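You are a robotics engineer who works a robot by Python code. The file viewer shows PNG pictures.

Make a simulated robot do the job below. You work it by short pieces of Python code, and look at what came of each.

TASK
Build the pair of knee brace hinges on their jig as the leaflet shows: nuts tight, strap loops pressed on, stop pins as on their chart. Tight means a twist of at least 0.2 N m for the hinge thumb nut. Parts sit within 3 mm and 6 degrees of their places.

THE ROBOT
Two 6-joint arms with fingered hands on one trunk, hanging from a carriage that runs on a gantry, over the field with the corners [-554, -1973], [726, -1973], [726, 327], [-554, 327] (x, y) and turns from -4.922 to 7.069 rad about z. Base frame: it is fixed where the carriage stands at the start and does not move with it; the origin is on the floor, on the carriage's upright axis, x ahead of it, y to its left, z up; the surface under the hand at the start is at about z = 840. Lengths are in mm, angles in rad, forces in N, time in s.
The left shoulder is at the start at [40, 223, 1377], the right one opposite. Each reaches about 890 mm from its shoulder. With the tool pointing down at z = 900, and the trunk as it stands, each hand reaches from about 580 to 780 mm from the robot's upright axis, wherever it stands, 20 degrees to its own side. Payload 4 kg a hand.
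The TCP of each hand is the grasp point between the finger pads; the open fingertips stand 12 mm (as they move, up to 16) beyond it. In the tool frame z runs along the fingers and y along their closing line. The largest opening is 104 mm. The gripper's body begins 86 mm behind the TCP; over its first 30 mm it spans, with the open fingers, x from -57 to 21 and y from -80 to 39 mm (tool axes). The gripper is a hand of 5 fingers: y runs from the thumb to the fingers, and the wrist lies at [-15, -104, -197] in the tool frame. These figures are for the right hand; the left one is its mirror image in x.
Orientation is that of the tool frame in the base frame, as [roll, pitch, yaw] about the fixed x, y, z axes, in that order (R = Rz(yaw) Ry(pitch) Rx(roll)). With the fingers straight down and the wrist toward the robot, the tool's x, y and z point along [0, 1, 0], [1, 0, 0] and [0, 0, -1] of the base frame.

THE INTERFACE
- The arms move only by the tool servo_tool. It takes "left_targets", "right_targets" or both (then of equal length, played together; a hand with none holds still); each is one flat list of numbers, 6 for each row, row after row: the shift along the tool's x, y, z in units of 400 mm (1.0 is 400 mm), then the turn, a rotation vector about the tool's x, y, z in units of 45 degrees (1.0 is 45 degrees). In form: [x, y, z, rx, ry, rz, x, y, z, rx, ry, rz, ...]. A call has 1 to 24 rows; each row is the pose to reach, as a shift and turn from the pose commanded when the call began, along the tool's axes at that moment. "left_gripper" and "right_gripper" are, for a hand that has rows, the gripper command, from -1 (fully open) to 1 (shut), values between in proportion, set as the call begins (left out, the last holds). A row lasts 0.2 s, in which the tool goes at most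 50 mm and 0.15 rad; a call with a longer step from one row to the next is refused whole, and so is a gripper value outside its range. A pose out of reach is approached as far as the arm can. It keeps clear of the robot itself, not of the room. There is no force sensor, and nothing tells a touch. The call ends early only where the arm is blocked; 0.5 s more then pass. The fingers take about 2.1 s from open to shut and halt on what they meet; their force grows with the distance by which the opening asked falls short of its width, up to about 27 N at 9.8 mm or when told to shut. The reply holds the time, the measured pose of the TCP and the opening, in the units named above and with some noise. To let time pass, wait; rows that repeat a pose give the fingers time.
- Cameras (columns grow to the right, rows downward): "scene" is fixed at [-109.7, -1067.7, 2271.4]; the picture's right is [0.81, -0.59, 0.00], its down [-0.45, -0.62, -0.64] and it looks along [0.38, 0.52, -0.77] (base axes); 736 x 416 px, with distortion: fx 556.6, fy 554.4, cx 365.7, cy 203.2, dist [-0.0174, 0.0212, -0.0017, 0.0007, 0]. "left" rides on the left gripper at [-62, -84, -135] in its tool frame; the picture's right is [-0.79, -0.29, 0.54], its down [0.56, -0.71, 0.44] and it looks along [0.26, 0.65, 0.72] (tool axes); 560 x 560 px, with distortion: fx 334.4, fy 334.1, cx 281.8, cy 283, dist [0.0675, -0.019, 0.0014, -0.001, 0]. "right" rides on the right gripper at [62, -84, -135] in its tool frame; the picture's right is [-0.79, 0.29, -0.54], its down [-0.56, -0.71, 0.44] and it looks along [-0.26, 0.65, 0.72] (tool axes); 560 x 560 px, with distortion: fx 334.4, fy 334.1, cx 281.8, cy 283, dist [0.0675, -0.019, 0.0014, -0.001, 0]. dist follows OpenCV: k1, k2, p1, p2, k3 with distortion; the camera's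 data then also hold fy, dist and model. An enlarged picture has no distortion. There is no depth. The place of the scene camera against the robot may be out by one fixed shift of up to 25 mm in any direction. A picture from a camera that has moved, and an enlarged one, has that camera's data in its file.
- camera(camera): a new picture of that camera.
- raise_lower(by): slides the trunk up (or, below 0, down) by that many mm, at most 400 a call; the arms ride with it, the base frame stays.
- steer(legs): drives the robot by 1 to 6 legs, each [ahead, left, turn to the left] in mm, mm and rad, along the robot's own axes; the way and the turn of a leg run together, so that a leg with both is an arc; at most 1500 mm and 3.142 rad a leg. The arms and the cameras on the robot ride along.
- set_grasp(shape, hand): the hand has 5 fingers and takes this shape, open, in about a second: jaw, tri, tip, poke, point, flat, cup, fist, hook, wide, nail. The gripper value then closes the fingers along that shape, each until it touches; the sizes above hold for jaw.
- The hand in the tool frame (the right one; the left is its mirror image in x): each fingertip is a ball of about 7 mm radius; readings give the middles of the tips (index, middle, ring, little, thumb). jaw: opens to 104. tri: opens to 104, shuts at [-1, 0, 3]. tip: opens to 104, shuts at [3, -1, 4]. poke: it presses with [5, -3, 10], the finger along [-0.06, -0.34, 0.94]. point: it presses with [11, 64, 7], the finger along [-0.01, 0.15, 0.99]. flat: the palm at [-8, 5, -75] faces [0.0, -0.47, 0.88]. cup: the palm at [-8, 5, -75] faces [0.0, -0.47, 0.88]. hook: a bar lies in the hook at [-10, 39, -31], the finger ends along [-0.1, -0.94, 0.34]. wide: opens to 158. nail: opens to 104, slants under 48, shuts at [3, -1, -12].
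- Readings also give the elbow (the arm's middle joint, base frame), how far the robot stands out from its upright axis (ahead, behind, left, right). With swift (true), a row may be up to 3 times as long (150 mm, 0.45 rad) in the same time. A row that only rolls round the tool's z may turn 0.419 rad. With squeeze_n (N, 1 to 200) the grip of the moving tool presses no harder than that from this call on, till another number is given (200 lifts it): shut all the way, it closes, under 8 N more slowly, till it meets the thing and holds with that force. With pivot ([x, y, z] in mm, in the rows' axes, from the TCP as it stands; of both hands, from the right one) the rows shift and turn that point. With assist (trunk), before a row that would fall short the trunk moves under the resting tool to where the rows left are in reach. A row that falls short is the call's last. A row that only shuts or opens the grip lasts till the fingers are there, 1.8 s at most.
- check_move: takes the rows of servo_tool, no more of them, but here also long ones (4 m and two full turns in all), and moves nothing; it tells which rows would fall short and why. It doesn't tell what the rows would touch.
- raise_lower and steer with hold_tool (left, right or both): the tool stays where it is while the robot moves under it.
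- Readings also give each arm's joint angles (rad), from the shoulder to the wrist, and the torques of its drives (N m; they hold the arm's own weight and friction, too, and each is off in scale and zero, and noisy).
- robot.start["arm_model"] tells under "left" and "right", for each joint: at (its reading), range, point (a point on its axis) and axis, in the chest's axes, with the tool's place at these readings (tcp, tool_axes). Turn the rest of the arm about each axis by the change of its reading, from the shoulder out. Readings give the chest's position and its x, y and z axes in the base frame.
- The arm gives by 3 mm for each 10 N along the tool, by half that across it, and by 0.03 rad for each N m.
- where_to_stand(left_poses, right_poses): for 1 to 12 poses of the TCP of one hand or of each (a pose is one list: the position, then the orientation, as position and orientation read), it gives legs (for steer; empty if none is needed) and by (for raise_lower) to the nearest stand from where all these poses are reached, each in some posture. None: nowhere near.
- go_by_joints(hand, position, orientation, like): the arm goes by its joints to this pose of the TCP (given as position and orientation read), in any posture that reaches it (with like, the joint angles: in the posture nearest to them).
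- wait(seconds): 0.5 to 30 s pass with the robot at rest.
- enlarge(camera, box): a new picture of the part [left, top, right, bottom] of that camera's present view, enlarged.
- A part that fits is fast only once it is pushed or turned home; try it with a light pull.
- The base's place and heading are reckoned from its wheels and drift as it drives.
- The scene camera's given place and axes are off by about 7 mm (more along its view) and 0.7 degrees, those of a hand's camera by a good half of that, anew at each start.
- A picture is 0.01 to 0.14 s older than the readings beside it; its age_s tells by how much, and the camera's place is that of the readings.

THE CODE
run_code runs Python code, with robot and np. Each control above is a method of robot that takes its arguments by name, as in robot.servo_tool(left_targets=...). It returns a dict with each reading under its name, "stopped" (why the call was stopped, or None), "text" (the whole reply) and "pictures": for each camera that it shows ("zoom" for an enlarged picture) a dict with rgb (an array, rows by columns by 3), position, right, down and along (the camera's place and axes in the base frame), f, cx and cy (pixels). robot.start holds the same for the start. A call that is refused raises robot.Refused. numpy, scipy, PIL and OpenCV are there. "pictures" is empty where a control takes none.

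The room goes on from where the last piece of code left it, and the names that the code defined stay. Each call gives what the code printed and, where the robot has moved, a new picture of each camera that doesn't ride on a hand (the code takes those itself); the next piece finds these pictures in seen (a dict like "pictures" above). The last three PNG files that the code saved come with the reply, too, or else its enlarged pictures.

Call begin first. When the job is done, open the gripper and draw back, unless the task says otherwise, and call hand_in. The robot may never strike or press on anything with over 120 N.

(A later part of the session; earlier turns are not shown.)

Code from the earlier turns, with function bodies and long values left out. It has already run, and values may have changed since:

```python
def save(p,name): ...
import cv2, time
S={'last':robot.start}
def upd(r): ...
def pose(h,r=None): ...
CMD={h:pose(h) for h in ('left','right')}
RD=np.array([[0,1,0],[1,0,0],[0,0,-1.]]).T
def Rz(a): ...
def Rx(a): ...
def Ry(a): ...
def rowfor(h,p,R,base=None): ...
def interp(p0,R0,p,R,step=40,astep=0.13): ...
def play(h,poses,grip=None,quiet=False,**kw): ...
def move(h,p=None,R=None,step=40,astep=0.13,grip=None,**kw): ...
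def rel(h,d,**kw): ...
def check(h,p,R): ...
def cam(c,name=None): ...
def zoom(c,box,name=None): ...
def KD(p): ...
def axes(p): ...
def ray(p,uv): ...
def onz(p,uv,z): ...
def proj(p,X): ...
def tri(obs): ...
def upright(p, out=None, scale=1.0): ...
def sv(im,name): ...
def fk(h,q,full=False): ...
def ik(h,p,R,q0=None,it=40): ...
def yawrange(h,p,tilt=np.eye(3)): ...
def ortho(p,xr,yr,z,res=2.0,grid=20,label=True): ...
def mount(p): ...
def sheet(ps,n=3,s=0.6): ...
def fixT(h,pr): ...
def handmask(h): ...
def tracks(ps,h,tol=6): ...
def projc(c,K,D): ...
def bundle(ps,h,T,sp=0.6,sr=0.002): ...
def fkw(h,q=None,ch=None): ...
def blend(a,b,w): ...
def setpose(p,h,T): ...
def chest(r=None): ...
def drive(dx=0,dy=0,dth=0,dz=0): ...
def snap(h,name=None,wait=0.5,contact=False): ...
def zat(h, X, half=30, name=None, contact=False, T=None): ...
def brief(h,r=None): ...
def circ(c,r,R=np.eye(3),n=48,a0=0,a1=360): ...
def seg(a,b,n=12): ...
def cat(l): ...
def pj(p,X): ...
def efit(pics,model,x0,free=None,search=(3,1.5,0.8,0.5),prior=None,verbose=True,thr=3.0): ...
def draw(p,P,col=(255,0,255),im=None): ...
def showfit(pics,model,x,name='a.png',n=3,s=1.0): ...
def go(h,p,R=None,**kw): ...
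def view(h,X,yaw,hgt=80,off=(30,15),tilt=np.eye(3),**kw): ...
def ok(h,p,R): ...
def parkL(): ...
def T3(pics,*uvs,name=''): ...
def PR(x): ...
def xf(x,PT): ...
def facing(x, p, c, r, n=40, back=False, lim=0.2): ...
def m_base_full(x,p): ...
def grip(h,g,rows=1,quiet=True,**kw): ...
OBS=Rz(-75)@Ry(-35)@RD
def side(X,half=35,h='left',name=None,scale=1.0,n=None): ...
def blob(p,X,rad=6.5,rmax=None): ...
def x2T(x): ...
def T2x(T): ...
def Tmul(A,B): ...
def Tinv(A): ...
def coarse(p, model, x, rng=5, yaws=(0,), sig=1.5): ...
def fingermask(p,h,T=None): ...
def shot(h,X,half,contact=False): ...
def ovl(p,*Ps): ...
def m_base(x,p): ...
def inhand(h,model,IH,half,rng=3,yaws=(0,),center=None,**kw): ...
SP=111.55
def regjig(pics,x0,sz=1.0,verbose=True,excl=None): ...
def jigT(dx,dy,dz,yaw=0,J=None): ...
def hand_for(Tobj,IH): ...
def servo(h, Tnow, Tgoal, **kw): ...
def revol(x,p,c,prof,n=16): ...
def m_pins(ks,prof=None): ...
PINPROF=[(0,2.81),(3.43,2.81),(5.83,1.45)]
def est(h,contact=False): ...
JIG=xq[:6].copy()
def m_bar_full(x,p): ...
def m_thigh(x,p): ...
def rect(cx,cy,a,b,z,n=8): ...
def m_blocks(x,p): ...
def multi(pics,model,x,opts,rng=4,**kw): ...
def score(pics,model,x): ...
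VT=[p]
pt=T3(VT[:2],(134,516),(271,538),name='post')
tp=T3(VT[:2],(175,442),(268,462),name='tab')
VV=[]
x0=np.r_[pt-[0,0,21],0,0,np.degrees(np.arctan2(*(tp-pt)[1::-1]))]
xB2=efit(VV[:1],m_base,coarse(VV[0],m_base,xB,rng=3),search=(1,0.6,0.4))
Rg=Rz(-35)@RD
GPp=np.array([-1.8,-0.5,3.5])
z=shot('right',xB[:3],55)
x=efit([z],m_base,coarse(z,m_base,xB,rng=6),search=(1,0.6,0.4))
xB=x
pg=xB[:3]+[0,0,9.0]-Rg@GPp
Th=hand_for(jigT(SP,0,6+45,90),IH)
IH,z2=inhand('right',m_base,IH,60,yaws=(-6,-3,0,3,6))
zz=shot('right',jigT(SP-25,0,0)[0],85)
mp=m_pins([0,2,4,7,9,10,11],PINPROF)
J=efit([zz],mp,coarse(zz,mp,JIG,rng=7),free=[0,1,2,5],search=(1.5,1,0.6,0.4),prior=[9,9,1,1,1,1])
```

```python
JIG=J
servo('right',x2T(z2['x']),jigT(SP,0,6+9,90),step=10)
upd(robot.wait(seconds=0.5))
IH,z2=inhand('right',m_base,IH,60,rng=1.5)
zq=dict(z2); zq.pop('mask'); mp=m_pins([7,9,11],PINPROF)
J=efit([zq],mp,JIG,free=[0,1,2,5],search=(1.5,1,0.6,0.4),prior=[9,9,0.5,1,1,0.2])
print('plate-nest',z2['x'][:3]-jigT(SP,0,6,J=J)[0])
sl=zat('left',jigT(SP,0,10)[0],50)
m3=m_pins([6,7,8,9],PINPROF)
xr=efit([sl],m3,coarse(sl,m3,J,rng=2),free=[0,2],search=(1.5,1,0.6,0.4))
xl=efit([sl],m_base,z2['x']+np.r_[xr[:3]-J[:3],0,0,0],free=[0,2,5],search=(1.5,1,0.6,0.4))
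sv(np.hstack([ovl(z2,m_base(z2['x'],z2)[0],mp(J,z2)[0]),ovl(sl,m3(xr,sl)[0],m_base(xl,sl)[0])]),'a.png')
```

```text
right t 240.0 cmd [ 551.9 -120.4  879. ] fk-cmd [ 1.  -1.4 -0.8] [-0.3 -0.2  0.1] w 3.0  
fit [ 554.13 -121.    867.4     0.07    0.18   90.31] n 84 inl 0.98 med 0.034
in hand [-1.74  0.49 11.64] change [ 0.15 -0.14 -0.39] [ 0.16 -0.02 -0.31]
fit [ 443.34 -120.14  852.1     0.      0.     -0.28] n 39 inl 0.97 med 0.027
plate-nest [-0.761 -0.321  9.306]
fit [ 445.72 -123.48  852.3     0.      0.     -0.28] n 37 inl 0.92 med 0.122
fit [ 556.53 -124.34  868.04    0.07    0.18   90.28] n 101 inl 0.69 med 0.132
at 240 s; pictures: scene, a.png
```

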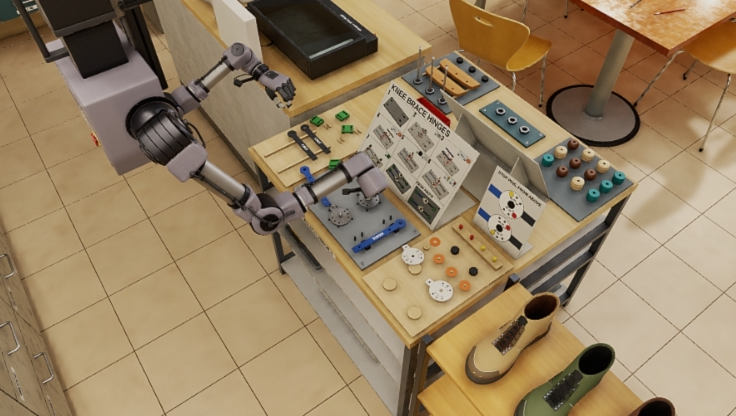

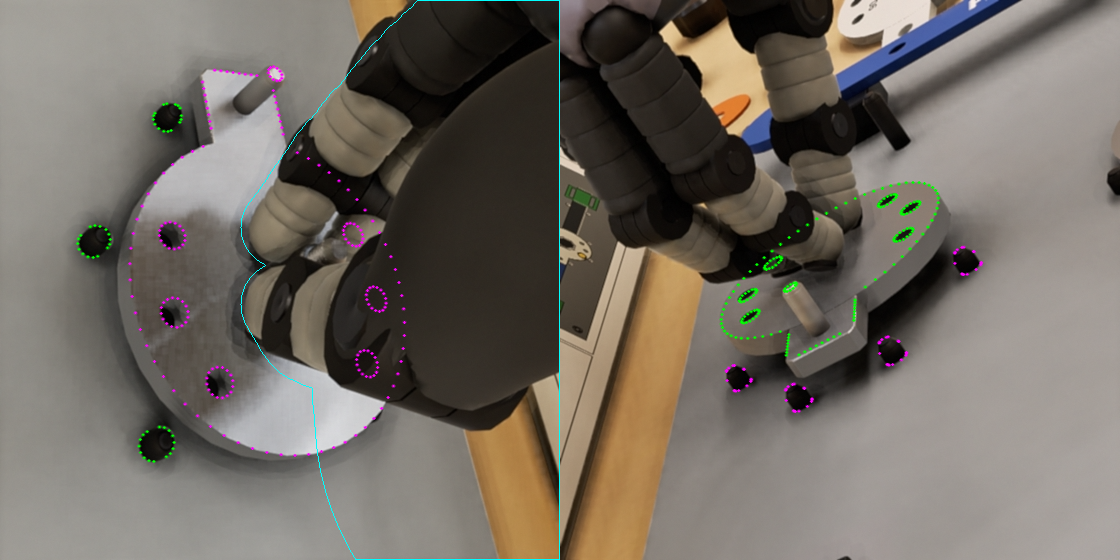

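```python
JIG=J
servo('right',x2T(z2['x']),jigT(SP,0,6+8,90),step=3,quiet=True)
rel('right',[0,0,-4],step=2); rel('right',[0,0,-4.1],step=2)
upd(robot.wait(seconds=0.5))
z=shot('right',jigT(SP,0,6)[0],60)
x=efit([z],m_base,T2x(jigT(SP,0,6,90)),search=(2,1,0.6,0.4))
zq=dict(z); zq.pop('mask'); xq=efit([zq],mp,JIG,free=[0,1,2,5],search=(1.5,1,0.6,0.4),prior=[9,9,0.5,1,1,0.2])
d=x[:3]-jigT(SP,0,6,J=xq)[0]; print(d)
if abs(d[2])<0.8 and np.abs(x[3:5]).max()<1.5:
    grip('right',0.45); rel('right',[0,0,45],step=12)
    rel('right',CMD['right'][1]@[-18,-10,0],quiet=True); upd(robot.wait(seconds=0.5))
    z=shot('right',jigT(SP,0,6)[0],62)
    x=efit([z],m_base,T2x(jigT(SP,0,6,90)),search=(2,1,0.6,0.4))
    mp=m_pins([6,7,9,10,11],PINPROF); xq=efit([z],mp,JIG,free=[0,1,2,5],search=(1.5,1,0.6,0.4),prior=[9,9,1,1,1,0.3]); print(x[:3]-jigT(SP,0,6,J=xq)[0])
s=side(jigT(SP,0,8)[0],50)
sv(np.hstack([ovl(z,m_base(x,z)[0],mp(xq,z)[0]),s['up']]),'a.png')
```

```text
right t 241.8 cmd [ 552.6 -120.1  873.7] fk-cmd [ 1.1 -1.3 -0.4] [-0.4 -0.5 -0.1] w 3.4  
right t 242.7 cmd [ 552.6 -120.1  869.6] fk-cmd [ 1.9 -2.6  0.3] [-0.3 -0.4 -0.2] w 3.4  
fit [ 554.84 -120.69  858.37    0.32    0.11   89.67] n 82 inl 1.0 med 0.028
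fit [ 443.27 -120.15  852.26    0.      0.     -0.25] n 34 inl 0.97 med 0.073
[ 0.019 -0.044  0.108]
right t 248.2 cmd [ 552.6 -120.1  914.6] fk-cmd [ 1.  -1.8  0.5] [-0.4 -0.4 -0.2] w 28.7  
fit [ 553.93 -121.02  858.12    0.35   -0.35   89.67] n 135 inl 1.0 med 0.026
fit [ 442.5  -120.61  852.69    0.      0.     -0.05] n 37 inl 0.95 med 0.08
[-0.114 -0.308 -0.572]
at 249 s; pictures: scene, a.png
```

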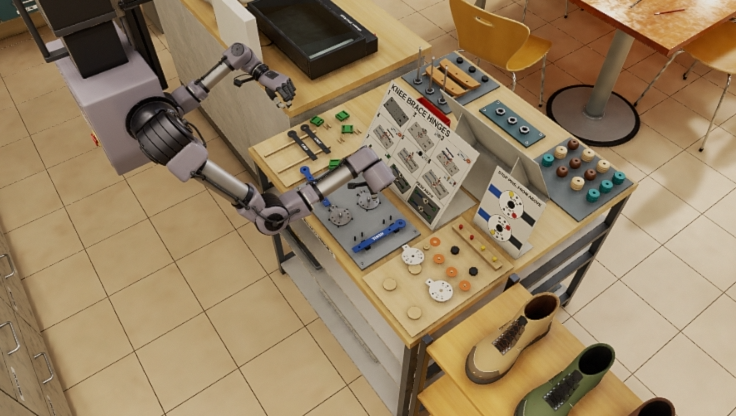

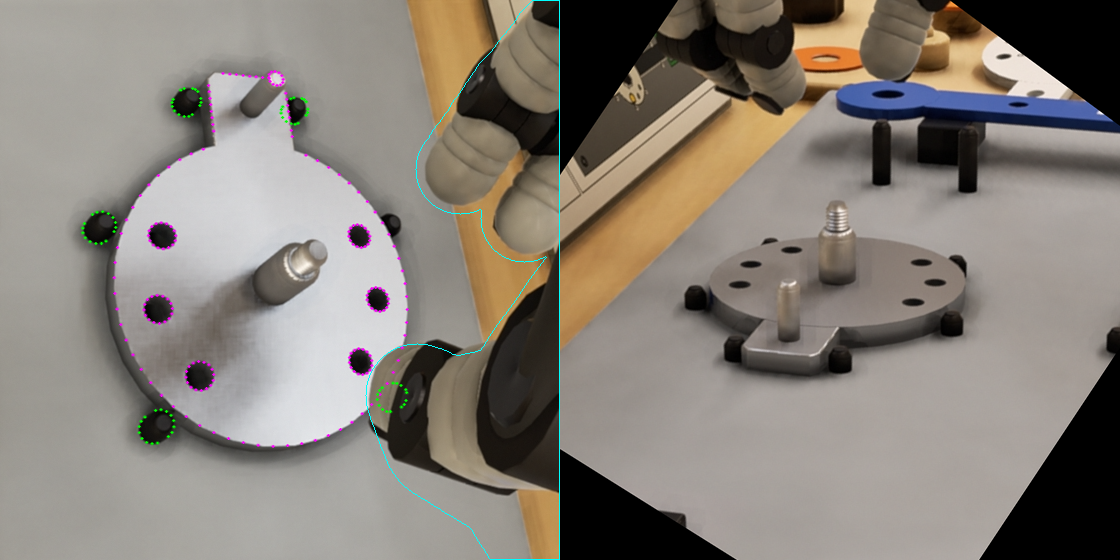

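```python
JIG=np.array([443.0,-120.4,852.2,0,0,-0.15])
PL={0:np.array([0.05,0.44,-0.34]),1:np.array([-0.05,-0.2,-0.2])}
zp=zat('left',jigT(SP,20,16)[0],25)
xl=efit([zp],m_base,coarse(zp,m_base,x,rng=4),free=[0,2,5],search=(1.5,1,0.6,0.4))
# rectify onto the upright plane through the post
def vplane(p,c,half=(15,-3,25),res=16,dirn=None):
    d=np.array(c)-p['position']; d[2]=0; d/=np.linalg.norm(d); r=np.cross(d,[0,0,1.])
    U,V=np.meshgrid(np.arange(-half[0],half[0],1/res),np.arange(half[2],half[1],-1/res))
    uv=pj(p,(np.array(c)+U[...,None]*r+V[...,None]*np.array([0,0,1.])).reshape(-1,3)).reshape(*U.shape,2).astype(np.float32)
    im=cv2.remap(p['rgb'],uv[...,0],uv[...,1],cv2.INTER_CUBIC).copy()
    for k in range(int(np.ceil(half[1])),int(half[2])+1):
        y=int((half[2]-k)*res); cv2.line(im,(0,y),(14 if k%5==0 else 6,y),(255,0,255),1)
        if k%5==0: cv2.putText(im,str(k),(16,y+4),0,0.45,(255,0,255),1,cv2.LINE_AA)
    for k in range(-int(half[0]),int(half[0])+1):
        xx=int((k+half[0])*res); cv2.line(im,(xx,im.shape[0]),(xx,im.shape[0]-(14 if k%5==0 else 6)),(255,0,255),1)
    return im
c,R=x2T(xl)
sv(np.hstack([vplane(zp,c),vplane(zp,c+R@[43.25,0,0])]),'a.png')
go('right',[560,-130,960],RD,quiet=True)
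upd(robot.set_grasp(shape='nail',hand='right')); grip('right',0.2,quiet=False)
go('left',[470,280,960],OBS,quiet=True)
drive(0,-310)
```

```text
fit [ 557.42 -125.48  858.24    0.35   -0.35   89.71] n 103 inl 0.85 med 0.125
grip 0.2 w 41.4 [[7.8, 26.2, -11.8], [-10.8, -4.8, -47.2], [-26.0, -7.7, -55.6], [-42.0, -10.2, -62.2], [0.5, -29.0, -13.2]]
base [2.4, -136.5, 0.003] [-0.4, -136.1, 1377.3] [1.0, 0.0047, 0.0]
left t 259.1 cmd [471.5 -34.9 961. ] fk-cmd [-1.7 -0.5 -0.1] [0.1 0.  0.1] w 27.1  
right t 259.1 cmd [ 562.2 -444.8  961. ] fk-cmd [ 0.8 -1.4  0.3] [-0.2 -0.6  0.1] w 41.1
at 259 s; pictures: scene, a.png
```

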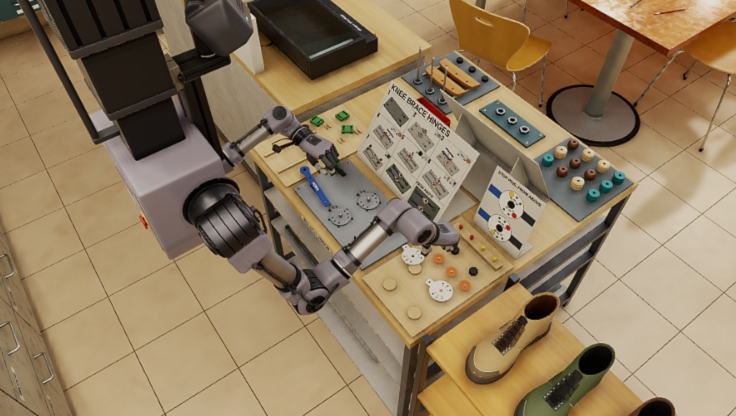

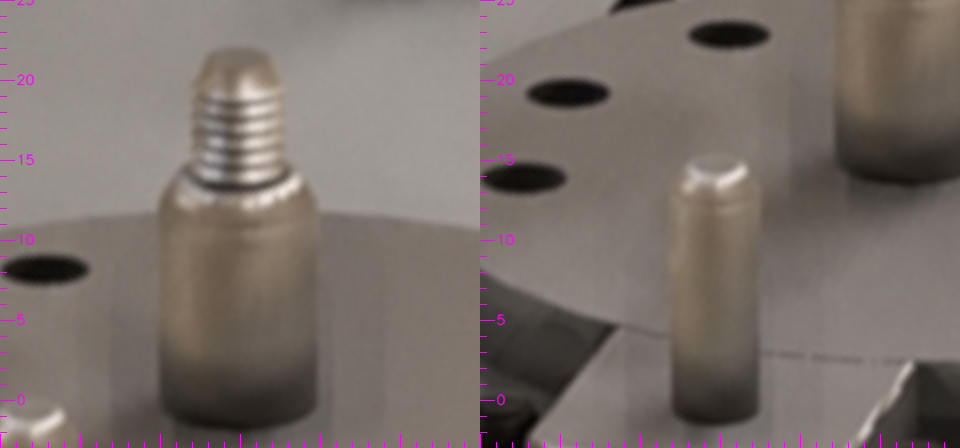

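```python
def m_wash_full(x,p): return xf(x,cat([circ([0,0,0],x[6],n=48),circ([0,0,0],x[7],n=24)]))
VW=[]
for yaw in (30,-30):
    view('right',[605,-405,855],yaw,75,off=(35,15)); VW.append(shot('right',[610,-402,855],65))
s=side([610,-400,855],50,scale=1.0)
sv(sheet(VW+[s['up']],3,1),'a.png')
```

```text
at 264 s; pictures: scene, a.png
```

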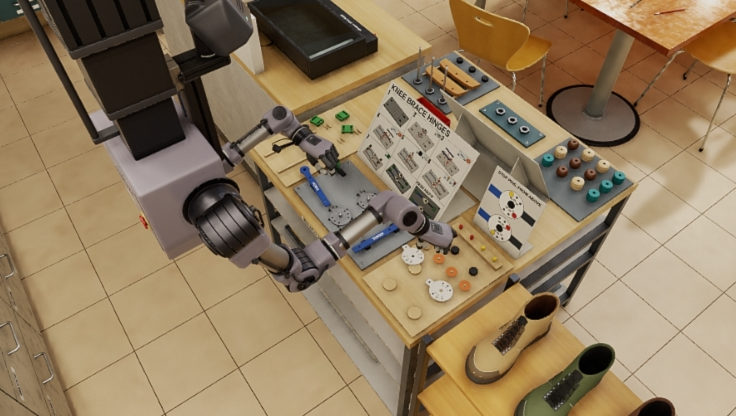

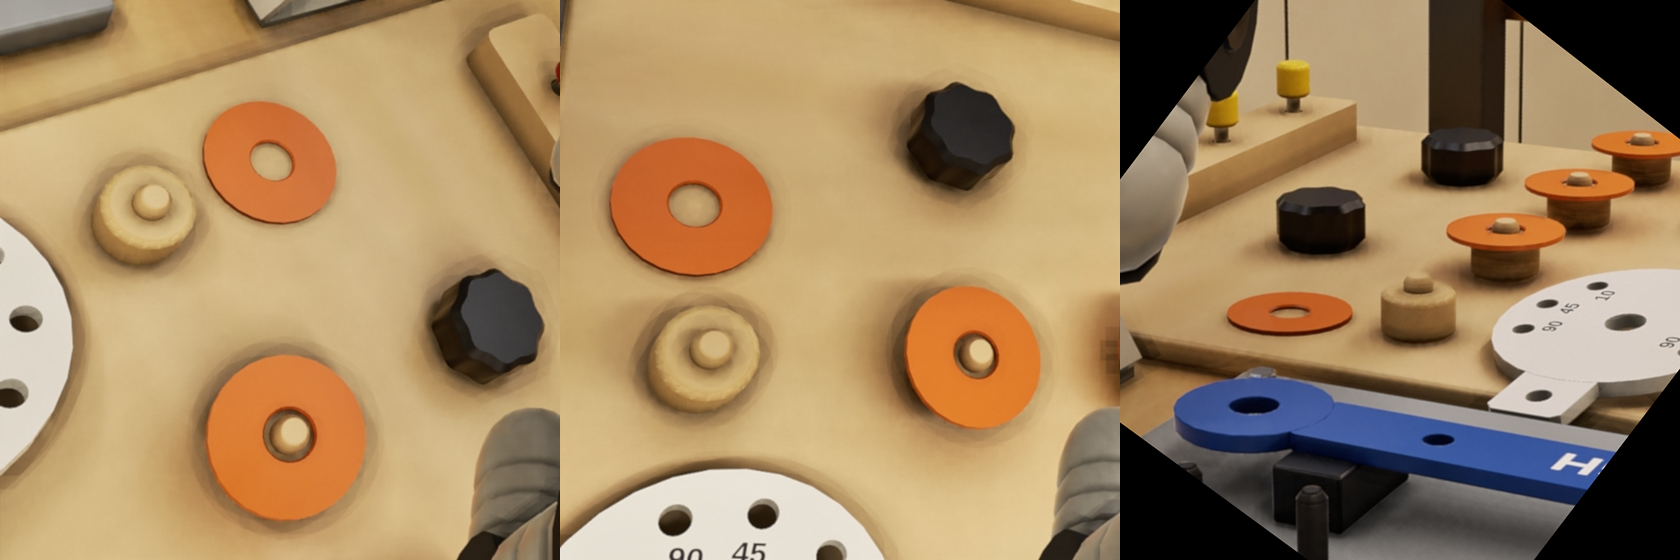

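```python
w0=T3(VW,(272,161),(133,204),name='flat'); w1=T3(VW,(289,435),(416,353),name='raised')
T3(VW,(151,200),(153,347),name='peg'); nut0=T3(VW,(495,318),(405,127),name='nut')
xw0=efit(VW,m_wash_full,np.r_[w0,0,0,0,17,5.4],free=[0,1,2,6,7],search=(1.5,1,0.6,0.4))
xw1=efit(VW,m_wash_full,np.r_[w1,0,0,0,17,5.4],free=[0,1,2,6,7],search=(1.5,1,0.6,0.4))
xs=efit([s],m_wash_full,coarse(s,m_wash_full,xw1,rng=3),free=[0,2],search=(1,0.6,0.4))
sv(np.hstack([ovl(q,m_wash_full(xw0,q)[0],m_wash_full(xw1,q)[0]) for q in VW]),'a.png')
sv(np.hstack([vplane(s,xs[:3],(20,-16,8),14),vplane(s,xs[:3]-xw1[:3]+xw0[:3],(20,-10,14),14)]),'b.png')
```

```text
flat [ 630.07 -372.32  846.42] [0.29 0.29]
raised [ 592.31 -433.47  859.72] [0.07 0.07]
peg [ 591.72 -374.98  861.42] [0.1 0.1]
nut [ 654.95 -436.31  857.69] [0.12 0.12]
fit [ 629.82 -372.55  846.58    0.      0.      0.     17.12    5.3 ] n 90 inl 0.9 med 0.065
fit [ 592.18 -433.27  860.11    0.      0.      0.     17.18    5.71] n 69 inl 0.97 med 0.077
fit [ 597.4  -442.64  860.02    0.      0.      0.     17.18    5.71] n 51 inl 0.92 med 0.04
at 264 s; pictures: a.png, b.png
```

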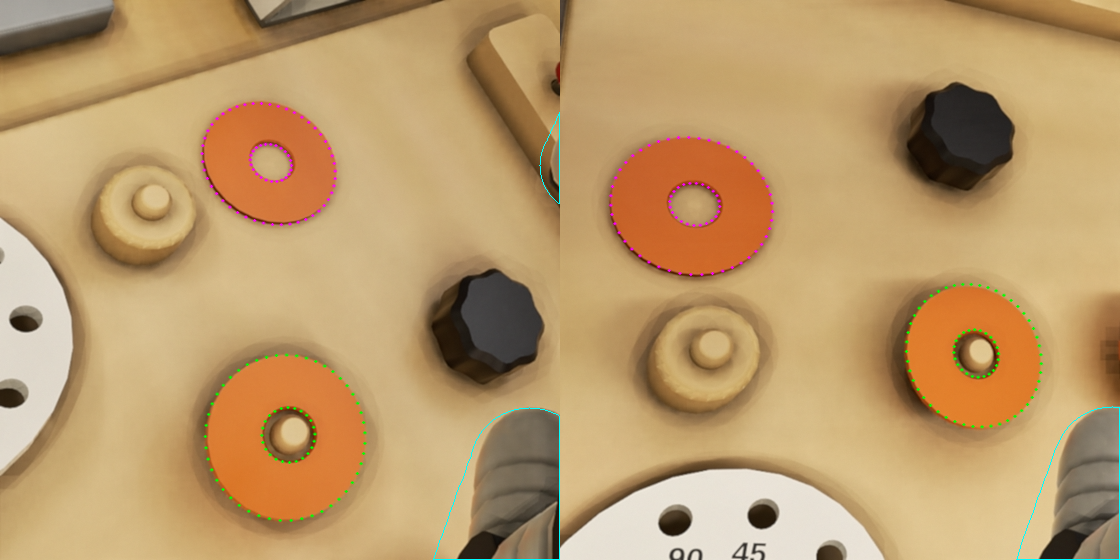

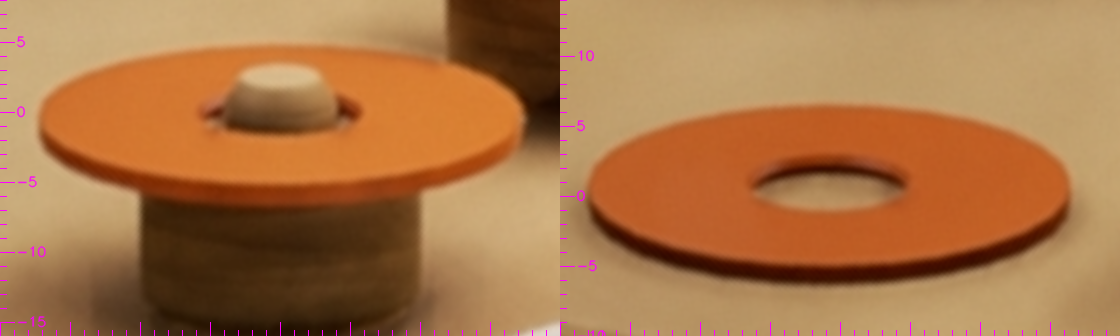

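```python
def m_wash(x,p,ro=17.0,ri=5.65,t=1.4):
    C,R=PR(x); d=R.T@(p['position']-C); d=d[:2]/np.linalg.norm(d[:2])
    P1,T1=circ([0,0,0],ro,n=48); P2,T2=circ([0,0,0],ri,n=24)
    P1[:,2]=-t*np.clip(0.5+4*(P1[:,:2]@d)/ro,0,1); P2[:,2]=-t*np.clip(0.5-4*(P2[:,:2]@d)/ri,0,1)
    return xf(x,cat([(P1,T1),(P2,T2)]))
GPn=np.array([3.9,-1.3,-7.0])
Rg=RD
xw=np.r_[xw1[:2],859.8,0,0,0]
go('right',xw[:3]+[0,0,35]-Rg@(GPn+[5,0,0]),Rg); upd(robot.wait(seconds=0.5))
z=shot('right',xw[:3],32); x=efit([z],m_wash,coarse(z,m_wash,xw,rng=5),free=[0,1,2],search=(1,0.6,0.4),prior=[9,9,0.3,1,1,1])
assert score([z],m_wash,x)>4
pg=x[:3]-[0,0,0.7]-Rg@GPn
move('right',pg+[0,0,15],quiet=True); move('right',pg,step=5); upd(robot.wait(seconds=0.5))
z1=shot('right',xw[:3],32); x1=efit([z1],m_wash,x,free=[0,1,2],search=(1.5,1,0.6,0.4),prior=[9,9,0.3,1,1,1])
s=zat('left',xs[:3]+[0,0,3],20)
sv(np.hstack([ovl(z,m_wash(x,z)[0]),ovl(z1,m_wash(x1,z1)[0])]),'a.png'); sv(vplane(s,xs[:3],(40,-16,20),14),'b.png')
```

```text
right t 265.9 cmd [ 593.5 -442.2  887.8] fk-cmd [ 1.3 -1.4  0.5] [-0.3 -0.5  0.1] w 41.1  
fit [ 592.09 -432.68  860.26    0.      0.      0.  ] n 66 inl 0.95 med 0.049
right t 267.9 cmd [ 593.4 -436.6  852.6] fk-cmd [ 2.1 -0.3  1. ] [-0.2 -0.5  0. ] w 41.1  
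fit [ 592.49 -433.4   860.28    0.      0.      0.  ] n 48 inl 0.98 med 0.031
at 268 s; pictures: scene, a.png, b.png
```

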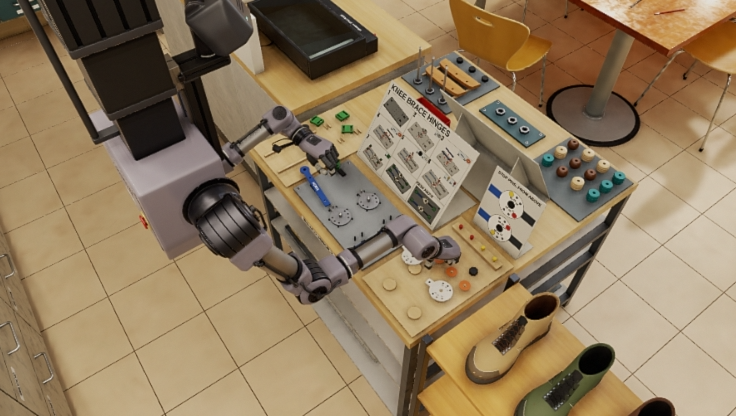

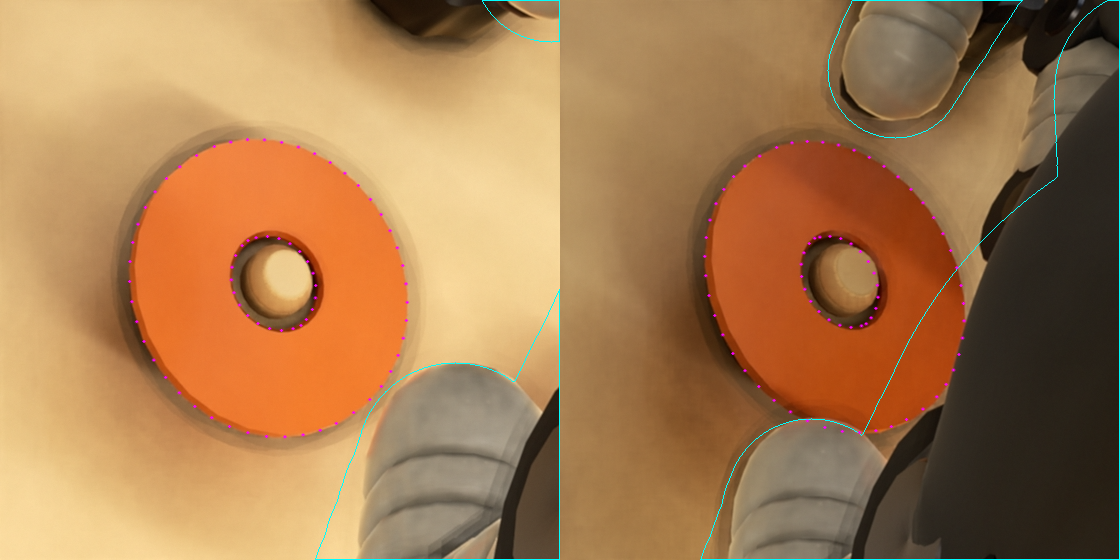

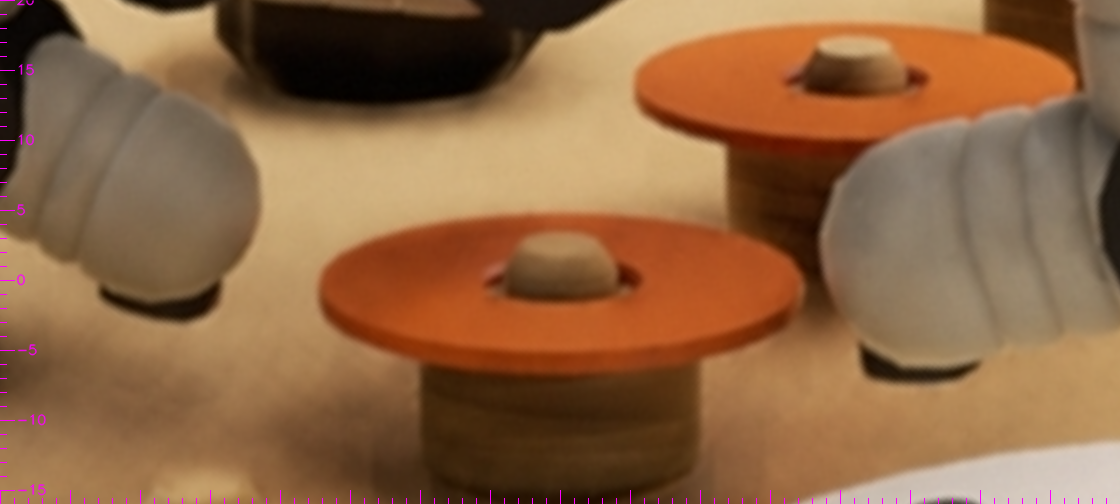

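```python
rel('right',[0.3,-0.4,0.3],quiet=True)
grip('right',1.0,squeeze_n=5,quiet=False); brief('right')
s=zat('left',xs[:3]+[0,0,3],20); im1=vplane(s,xs[:3],(40,-12,20),10)
IH=Tmul(Tinv(est('right')),x2T(x1))
rel('right',[0,0,20],step=5)
IH,z2=inhand('right',m_wash,IH,32,rng=4,free=[0,1,2,3,4],prior=[3,3,1,5,5,1])
s=zat('left',xs[:3]+[0,0,23],20); im2=vplane(s,xs[:3]+[0,0,20],(40,-12,20),10)
sv(z2['ov'],'a.png'); sv(np.vstack([im1,im2]),'b.png')
```

```text
grip 1.0 w 26.1 [[7.9, 17.2, -12.3], [-9.8, -2.5, -56.6], [-27.2, -5.0, -63.8], [-42.6, -7.2, -69.0], [0.1, -22.1, -13.2]]
right t 271.2 cmd [ 593.7 -437.   852.9] fk-cmd [2.  0.2 2. ] [-0.2 -0.6  0. ] w 26.1  
right t 272.4 cmd [ 593.7 -437.   872.9] fk-cmd [1.5 0.7 0.4] [-0.2 -0.5  0. ] w 23.9  
fit [ 591.53 -433.45  879.69   -2.91   -0.04   -0.  ] n 46 inl 1.0 med 0.045
in hand [ 3.42 -2.37 -6.77] change [-0.13 -0.88  0.36] [-0.05 -2.91 -0.  ]
at 272 s; pictures: scene, a.png, b.png
```

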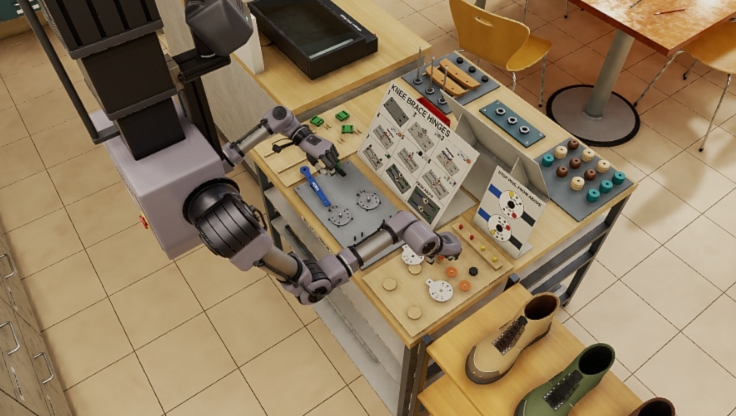

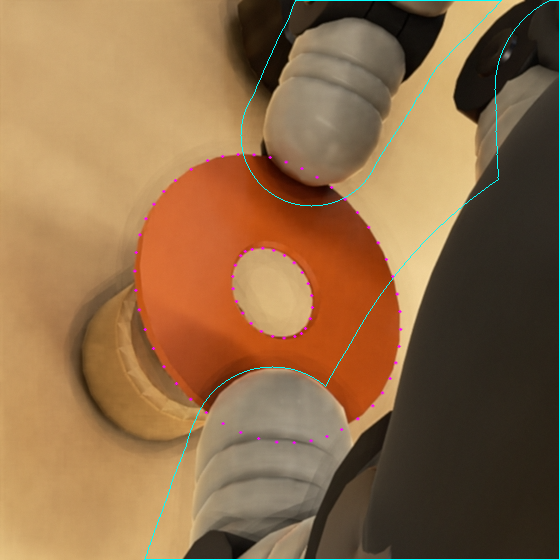

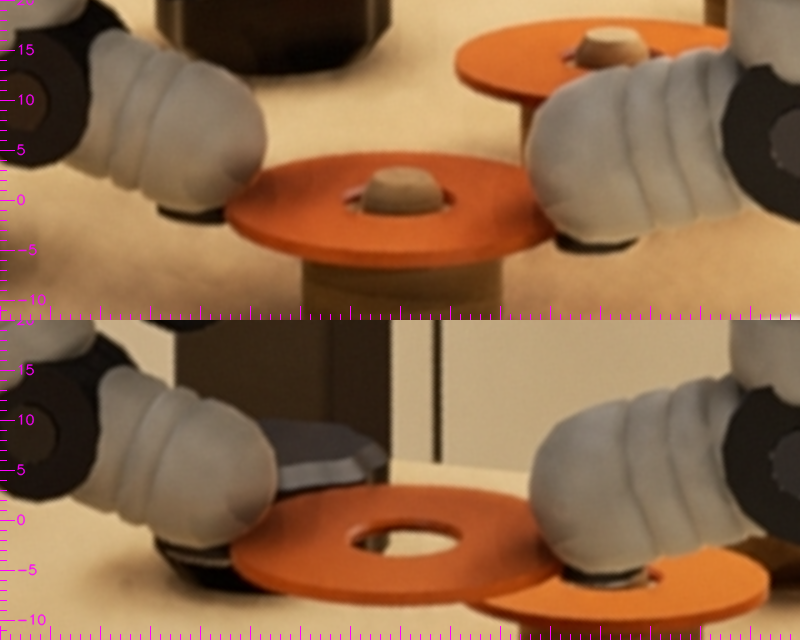

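```python
def plateT(k,dz=0): 
    c,R=x2T(XP[k]); return c+[0,0,dz],R
XP={0:T2x(jigT(0.05,0.44,5.8,89.6)),1:T2x(jigT(SP,-0.2,5.8,89.7))}
def seeplate(h,k,half=62,rng=6,off=(0,8,0),extra=None):
    z=shot(h,XP[k][:3]+off,half)
    if extra is not None:
        for P in extra: cv2.fillConvexPoly(z['mask'],cv2.convexHull(pj(z,P).astype(np.int32)),0)
    x=efit([z],m_base,coarse(z,m_base,XP[k],rng=rng) if rng else XP[k],free=[0,1,2,5],search=(1.5,1,0.6,0.4),prior=[9,9,0.6,1,1,1])
    z['ov']=ovl(z,m_base(x,z)[0]); return x,z
def shiftmap(k,x):
    global JIG
    d=x[:3]-XP[k][:3]; print('map shift',d.round(2))
    JIG=JIG+np.r_[d,0,0,0]
    for j in XP: XP[j]=XP[j]+np.r_[d,0,0,0]
    XP[k][5]=x[5]
move('right',[560,-437,915],step=15,quiet=True)
drive(0,310)
go('right',XP[1][:3]+[0,0,32]-RD@IH[0],RD,step=15); upd(robot.wait(seconds=0.5))
IH,z2=inhand('right',m_wash,IH,32,rng=2,free=[0,1,2,3,4],prior=[3,3,0.5,5,5,1])
x,z=seeplate('right',1,extra=[xf(z2['x'],circ([0,0,0],19))[0]])
sv(np.hstack([z2['ov'],z['ov']]),'a.png')
```

```text
base [2.1, 172.4, 0.0] [-1.4, 174.0, 1377.0] [1.0, 0.0048, 0.0]
left t 276.5 cmd [470.5 275.3 960.7] fk-cmd [-1.7 -0.5 -0.1] [0.1 0.  0.1] w 27.1  
right t 276.5 cmd [ 559.  -126.8  914.7] fk-cmd [ 1.9 -0.1  0.6] [-0.3 -0.6 -0. ] w 23.9  
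right t 278.0 cmd [ 556.9 -124.3  883.2] fk-cmd [ 2.  -0.9  0.4] [-0.2 -0.6  0. ] w 23.9  
fit [ 554.86 -121.03  889.97   -2.92   -0.13    0.  ] n 44 inl 0.95 med 0.036
in hand [ 3.42 -2.35 -6.69] change [-0.    0.02  0.08] [-0.08  0.    0.  ]
fit [ 555.04 -122.39  858.48    0.      0.     89.57] n 74 inl 1.0 med 0.031
at 279 s; pictures: scene, a.png
```

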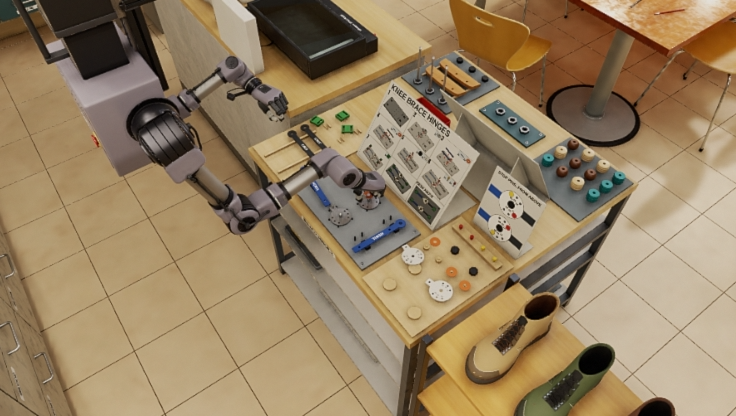

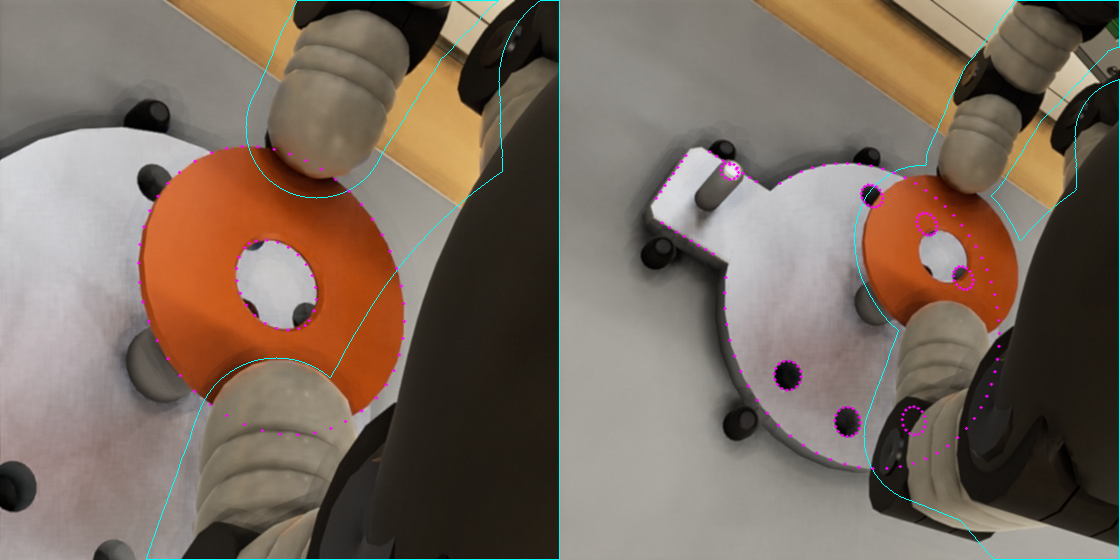

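```python
shiftmap(1,x)
servo('right',x2T(z2['x']),(XP[1][:3]+[0,0,26],np.eye(3)),step=4,quiet=True)
rel('right',[0,0,-9],step=3); upd(robot.wait(seconds=0.5))
IH,z2=inhand('right',m_wash,IH,32,rng=0,free=[0,1,2,3,4],prior=[3,3,0.3,1,1,1])
x,z=seeplate('right',1,rng=0,extra=[xf(z2['x'],circ([0,0,0],19))[0]])
print(z2['x'][:3]-x[:3])
s=side(XP[1][:3]+[0,0,12],20)
sv(np.hstack([z2['ov'],s['up']]),'a.png')
```

```text
map shift [ 0.49 -1.5   0.48]
right t 280.2 cmd [ 557.1 -125.3  868.6] fk-cmd [ 1.4 -1.  -0.4] [-0.2 -0.5  0. ] w 23.8  
fit [ 554.94 -122.4   875.36    0.11   -0.01    0.01] n 37 inl 1.0 med 0.033
in hand [ 3.42 -2.38 -6.66] change [ 0.   -0.03  0.02] [-0.02  0.11 -0.  ]
fit [ 554.99 -122.14  858.33    0.      0.     89.67] n 60 inl 1.0 med 0.035
[-0.047 -0.259 17.033]
at 281 s; pictures: scene, a.png
```

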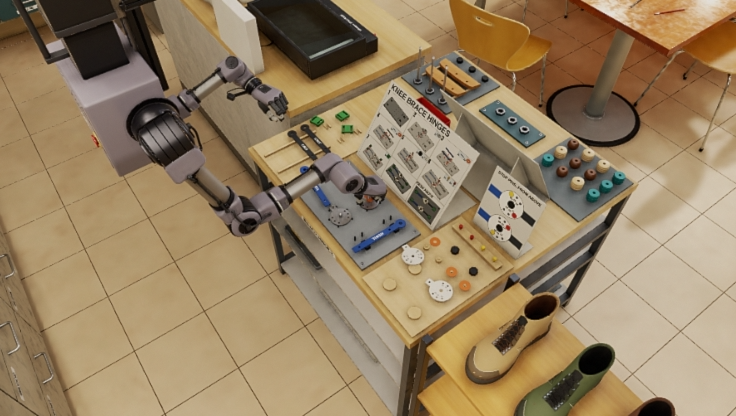

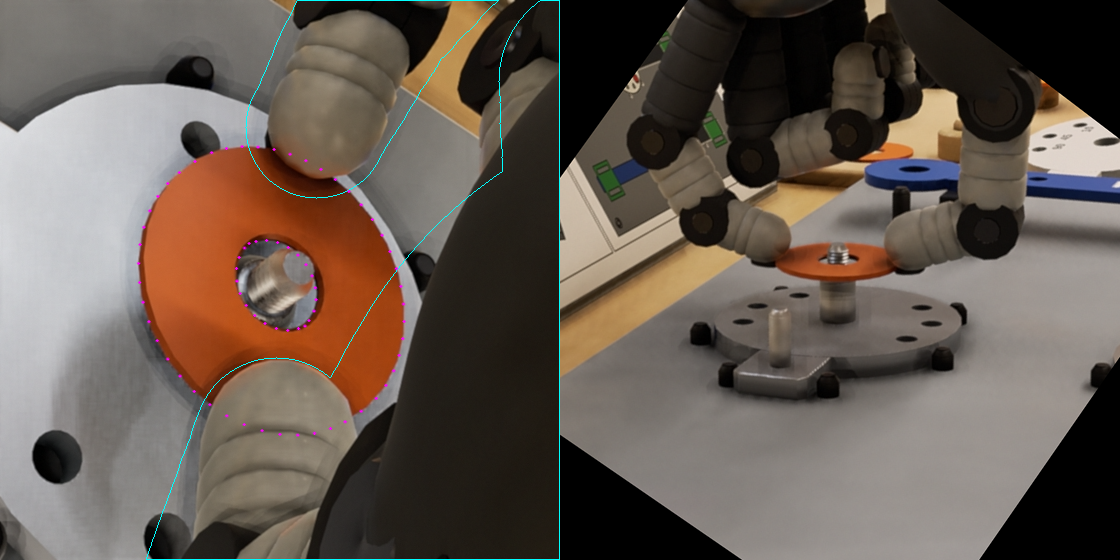

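```python
rel('right',[0,0.2,-12.3],step=3)
IH,z2=inhand('right',m_wash,IH,32,rng=0,free=[0,1,2,3,4],prior=[3,3,0.3,1,1,1])
grip('right',0.2)
rel('right',[0,0,35],step=8); upd(robot.wait(seconds=0.5))
def checkwash(k,hgt):
    z=shot('right',XP[k][:3]+[0,5,0],50)
    xw_=efit([z],m_wash,np.r_[XP[k][:3]+[0,0,hgt],0,0,0],free=[0,1,2,3,4],search=(2,1,0.6,0.4),prior=[3,3,3,5,5,1])
    s=side(XP[k][:3]+[0,0,8],20)
    sv(np.hstack([ovl(z,m_wash(xw_,z)[0]),s['up']]),'a.png'); print(xw_[:3]-XP[k][:3])
checkwash(1,1.4)
```

```text
right t 282.0 cmd [ 557.1 -125.1  856.3] fk-cmd [ 2.2 -0.8  0. ] [-0.2 -0.5 -0. ] w 23.8  
fit [ 554.92 -122.19  863.12    0.29   -0.46   -0.  ] n 37 inl 0.97 med 0.035
in hand [ 3.41 -2.5  -6.68] change [-0.01 -0.12 -0.01] [-0.46  0.17 -0.02]
right t 285.4 cmd [ 557.1 -125.1  891.3] fk-cmd [ 2.3 -2.1  0.4] [-0.3 -0.6 -0.1] w 40.0  
fit [ 556.21 -121.87  857.84   -0.88    0.58    0.  ] n 47 inl 0.94 med 0.035
[ 1.17   0.526 -0.639]
at 286 s; pictures: scene, a.png
```

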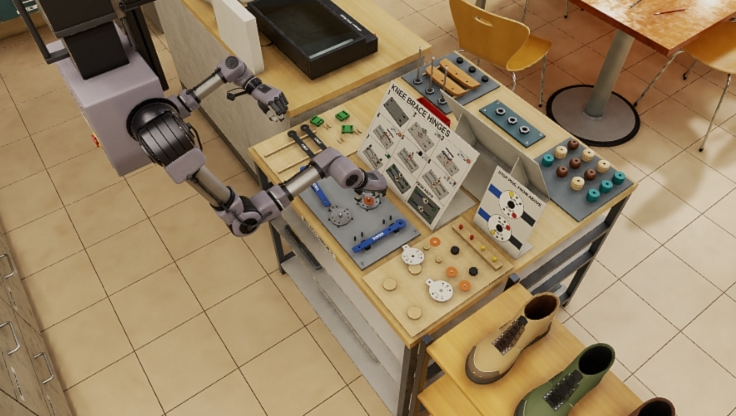

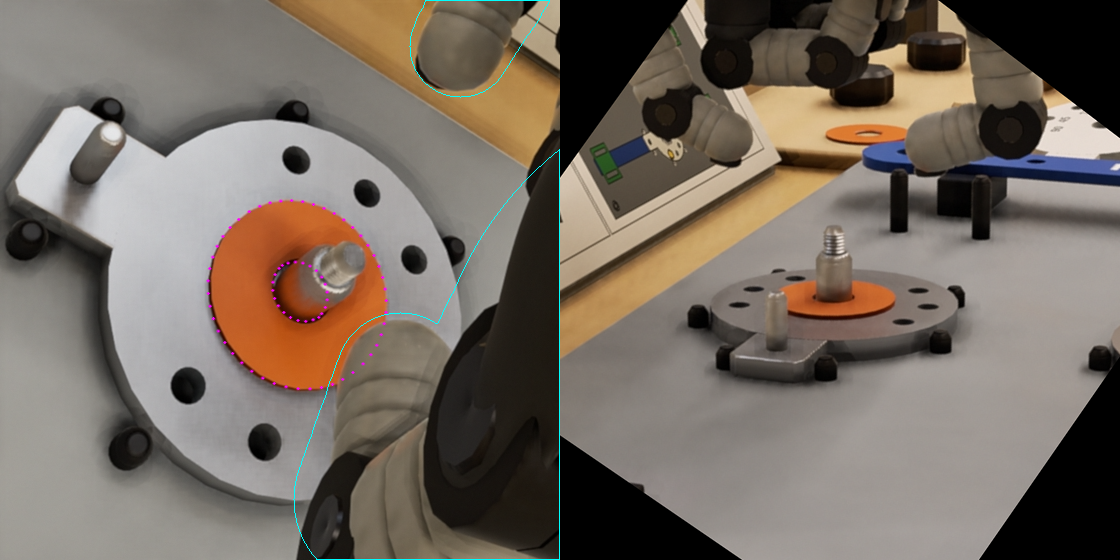

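```python
move('right',[560,-130,930],quiet=True)
drive(30,-230)
Rg=Rz(-50)@RD
xw=np.r_[xw0[:2],847.4,0,0,0]
go('right',xw[:3]+[0,0,45]-Rg@(GPn+[5,0,0]),Rg); upd(robot.wait(seconds=0.5))
z=shot('right',xw[:3],45); x=efit([z],m_wash,coarse(z,m_wash,xw,rng=7),free=[0,1,2],search=(1,0.6,0.4),prior=[9,9,0.3,1,1,1])
s=side(xw[:3]+[0,0,25],50)
sv(np.hstack([ovl(z,m_wash(x,z)[0]),s['up']]),'a.png')
```

```text
base [33.2, -55.7, 0.007] [30.4, -54.9, 1377.3] [1.0, 0.0048, 0.0]
left t 289.1 cmd [502.3  46.4 961. ] fk-cmd [-1.7 -0.5 -0.1] [0.1 0.  0.1] w 27.1  
right t 289.1 cmd [ 591.8 -358.9  930.3] fk-cmd [ 2.  -1.4  0.2] [-0.2 -0.6  0. ] w 40.0  
right t 291.6 cmd [ 623.8 -379.3  885.4] fk-cmd [ 1.9 -0.7  0.1] [-0.2 -0.6 -0.1] w 40.0  
fit [ 630.27 -373.36  847.4     0.      0.      0.  ] n 46 inl 0.98 med 0.037
at 292 s; pictures: scene, a.png
```

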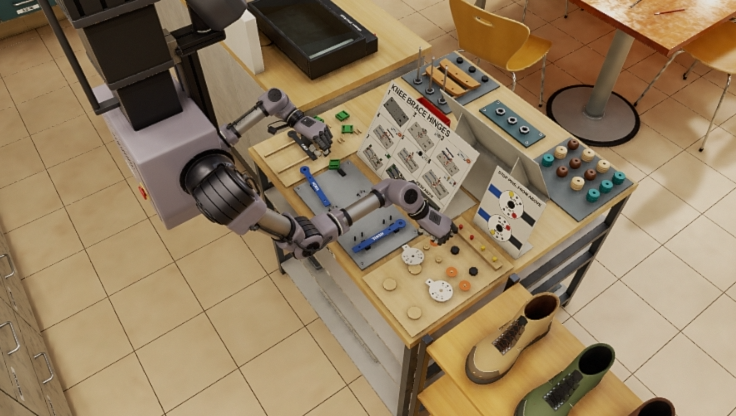

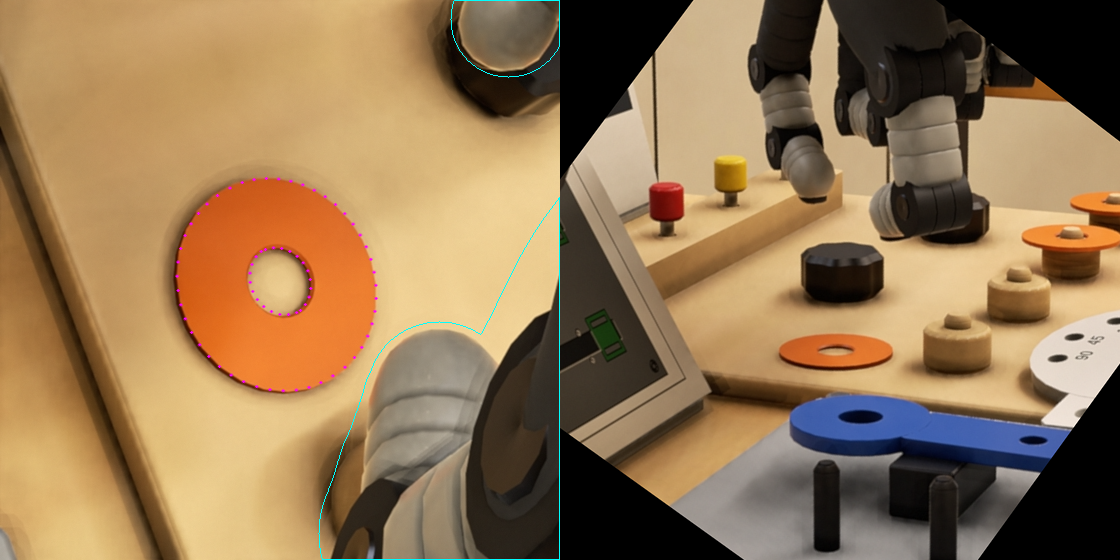

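```python
xw=x; pg=xw[:3]-Rg@GPn; pg[2]=845
move('right',pg+[0,0,12],quiet=True); move('right',pg,step=4)
for dz in (-1.5,-1.2,-1.0):
    rel('right',[0,0,dz]); upd(robot.wait(seconds=0.5))
    z=shot('right',xw[:3],32); x=efit([z],m_wash,xw,free=[0,1,2],search=(1.5,1,0.6,0.4),prior=[0.3,0.3,3,1,1,1])
    print(S['last']['right_joint torques'],S['last']['right_fingertips'][0],S['last']['right_fingertips'][4])
s=side(xw[:3]+[0,0,8],25)
sv(np.hstack([ovl(z,m_wash(x,z)[0]),s['up']]),'a.png')
```

```text
right t 293.8 cmd [ 628.1 -376.9  845. ] fk-cmd [ 2.1 -1.  -0.3] [-0.2 -0.5 -0.1] w 40.0  
right t 294.3 cmd [ 628.1 -376.9  843.5] fk-cmd [ 3.5 -2.3  1.1] [-0.3 -0.6 -0.1] w 40.1  
fit [ 631.98 -375.98  847.44    0.      0.      0.  ] n 37 inl 0.95 med 0.064
[14.61, 1.14, -1.8, 7.01, -1.39, 0.24, 0.17] [8.1, 27.1, -11.8] [0.2, -28.6, -13.1]
right t 295.3 cmd [ 628.1 -376.9  842.3] fk-cmd [ 3.6 -2.1  1.7] [-0.3 -0.7 -0.2] w 41.0  
fit [ 631.72 -375.84  846.88    0.      0.      0.  ] n 34 inl 0.91 med 0.054
[13.81, 0.67, -1.92, 6.86, -1.22, 0.25, 0.14] [8.1, 27.1, -11.8] [0.2, -28.6, -13.1]
right t 296.2 cmd [ 628.1 -376.9  841.3] fk-cmd [ 2.9 -2.2  2.3] [-0.3 -0.7 -0.2] w 41.2  
fit [ 628.72 -373.38  845.79    0.      0.      0.  ] n 31 inl 0.9 med 0.078
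[12.89, 0.65, -1.83, 6.48, -1.09, 0.14, 0.16] [8.1, 27.1, -11.8] [0.2, -28.6, -13.1]
at 297 s; pictures: scene, a.png
```

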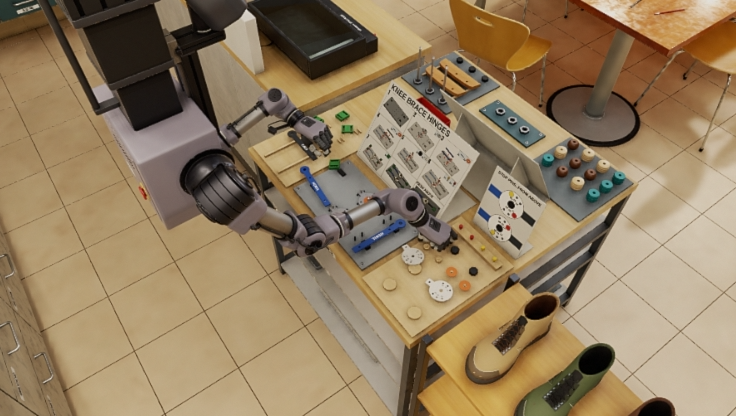

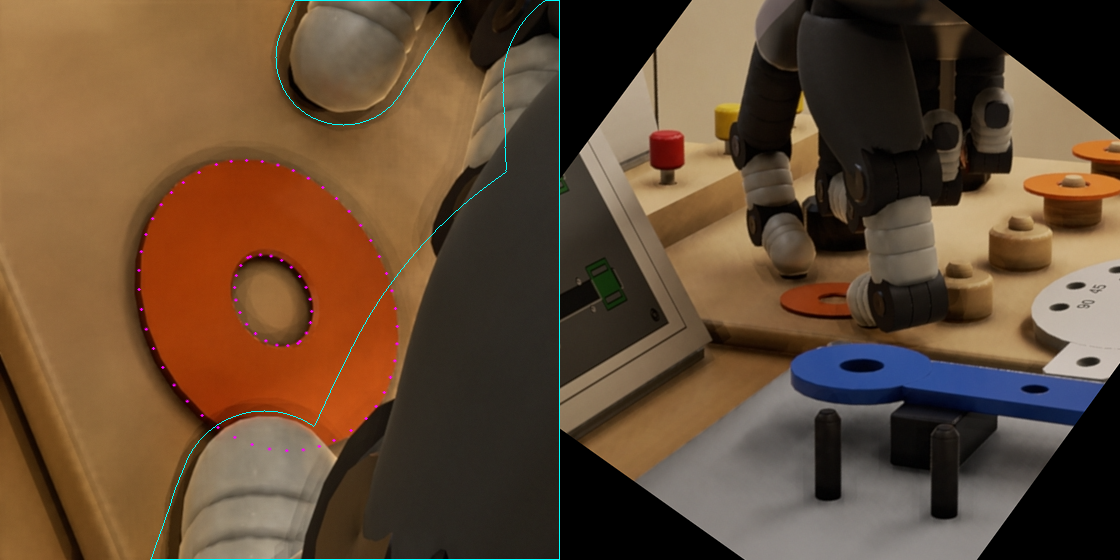

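```python
def est(h,contact=False):
    f=fkw(h)
    if contact or np.linalg.norm(f[0]-CMD[h][0])>7: return f
    return blend(CMD[h],f,0.15)
rel('right',[0,0,0.8],quiet=True)
grip('right',1.0,squeeze_n=5,quiet=False); brief('right')
s=side(xw[:3]+[0,0,8],25)
rel('right',[0,0,24],step=6)
IH=(np.array([3.4,-2.4,-6.7]),Rg.T)
IH,z2=inhand('right',m_wash,IH,32,rng=4,free=[0,1,2,3,4],prior=[3,3,1,5,5,1])
s2=side(xw[:3]+[0,0,18],25)
sv(np.hstack([z2['ov'],s['up'],s2['up']]),'a.png')
```

```text
grip 1.0 w 25.3 [[8.5, 17.4, -12.3], [-10.6, -4.1, -55.4], [-26.7, -5.8, -62.9], [-41.6, -8.9, -69.8], [0.4, -22.3, -13.7]]
right t 299.2 cmd [ 628.1 -376.9  842.1] fk-cmd [ 3.  -0.7  1.3] [-0.2 -0.7 -0.1] w 25.3  
right t 300.4 cmd [ 628.1 -376.9  866.1] fk-cmd [ 2.6 -0.4 -0.4] [-0.2 -0.6 -0.2] w 24.8  
fit [ 630.3  -372.83  872.02   -0.69    0.06   -0.02] n 46 inl 1.0 med 0.033
in hand [ 4.01 -1.98 -5.99] change [0.61 0.42 0.71] [-0.41 -0.55 -0.  ]
at 300 s; pictures: scene, a.png
```

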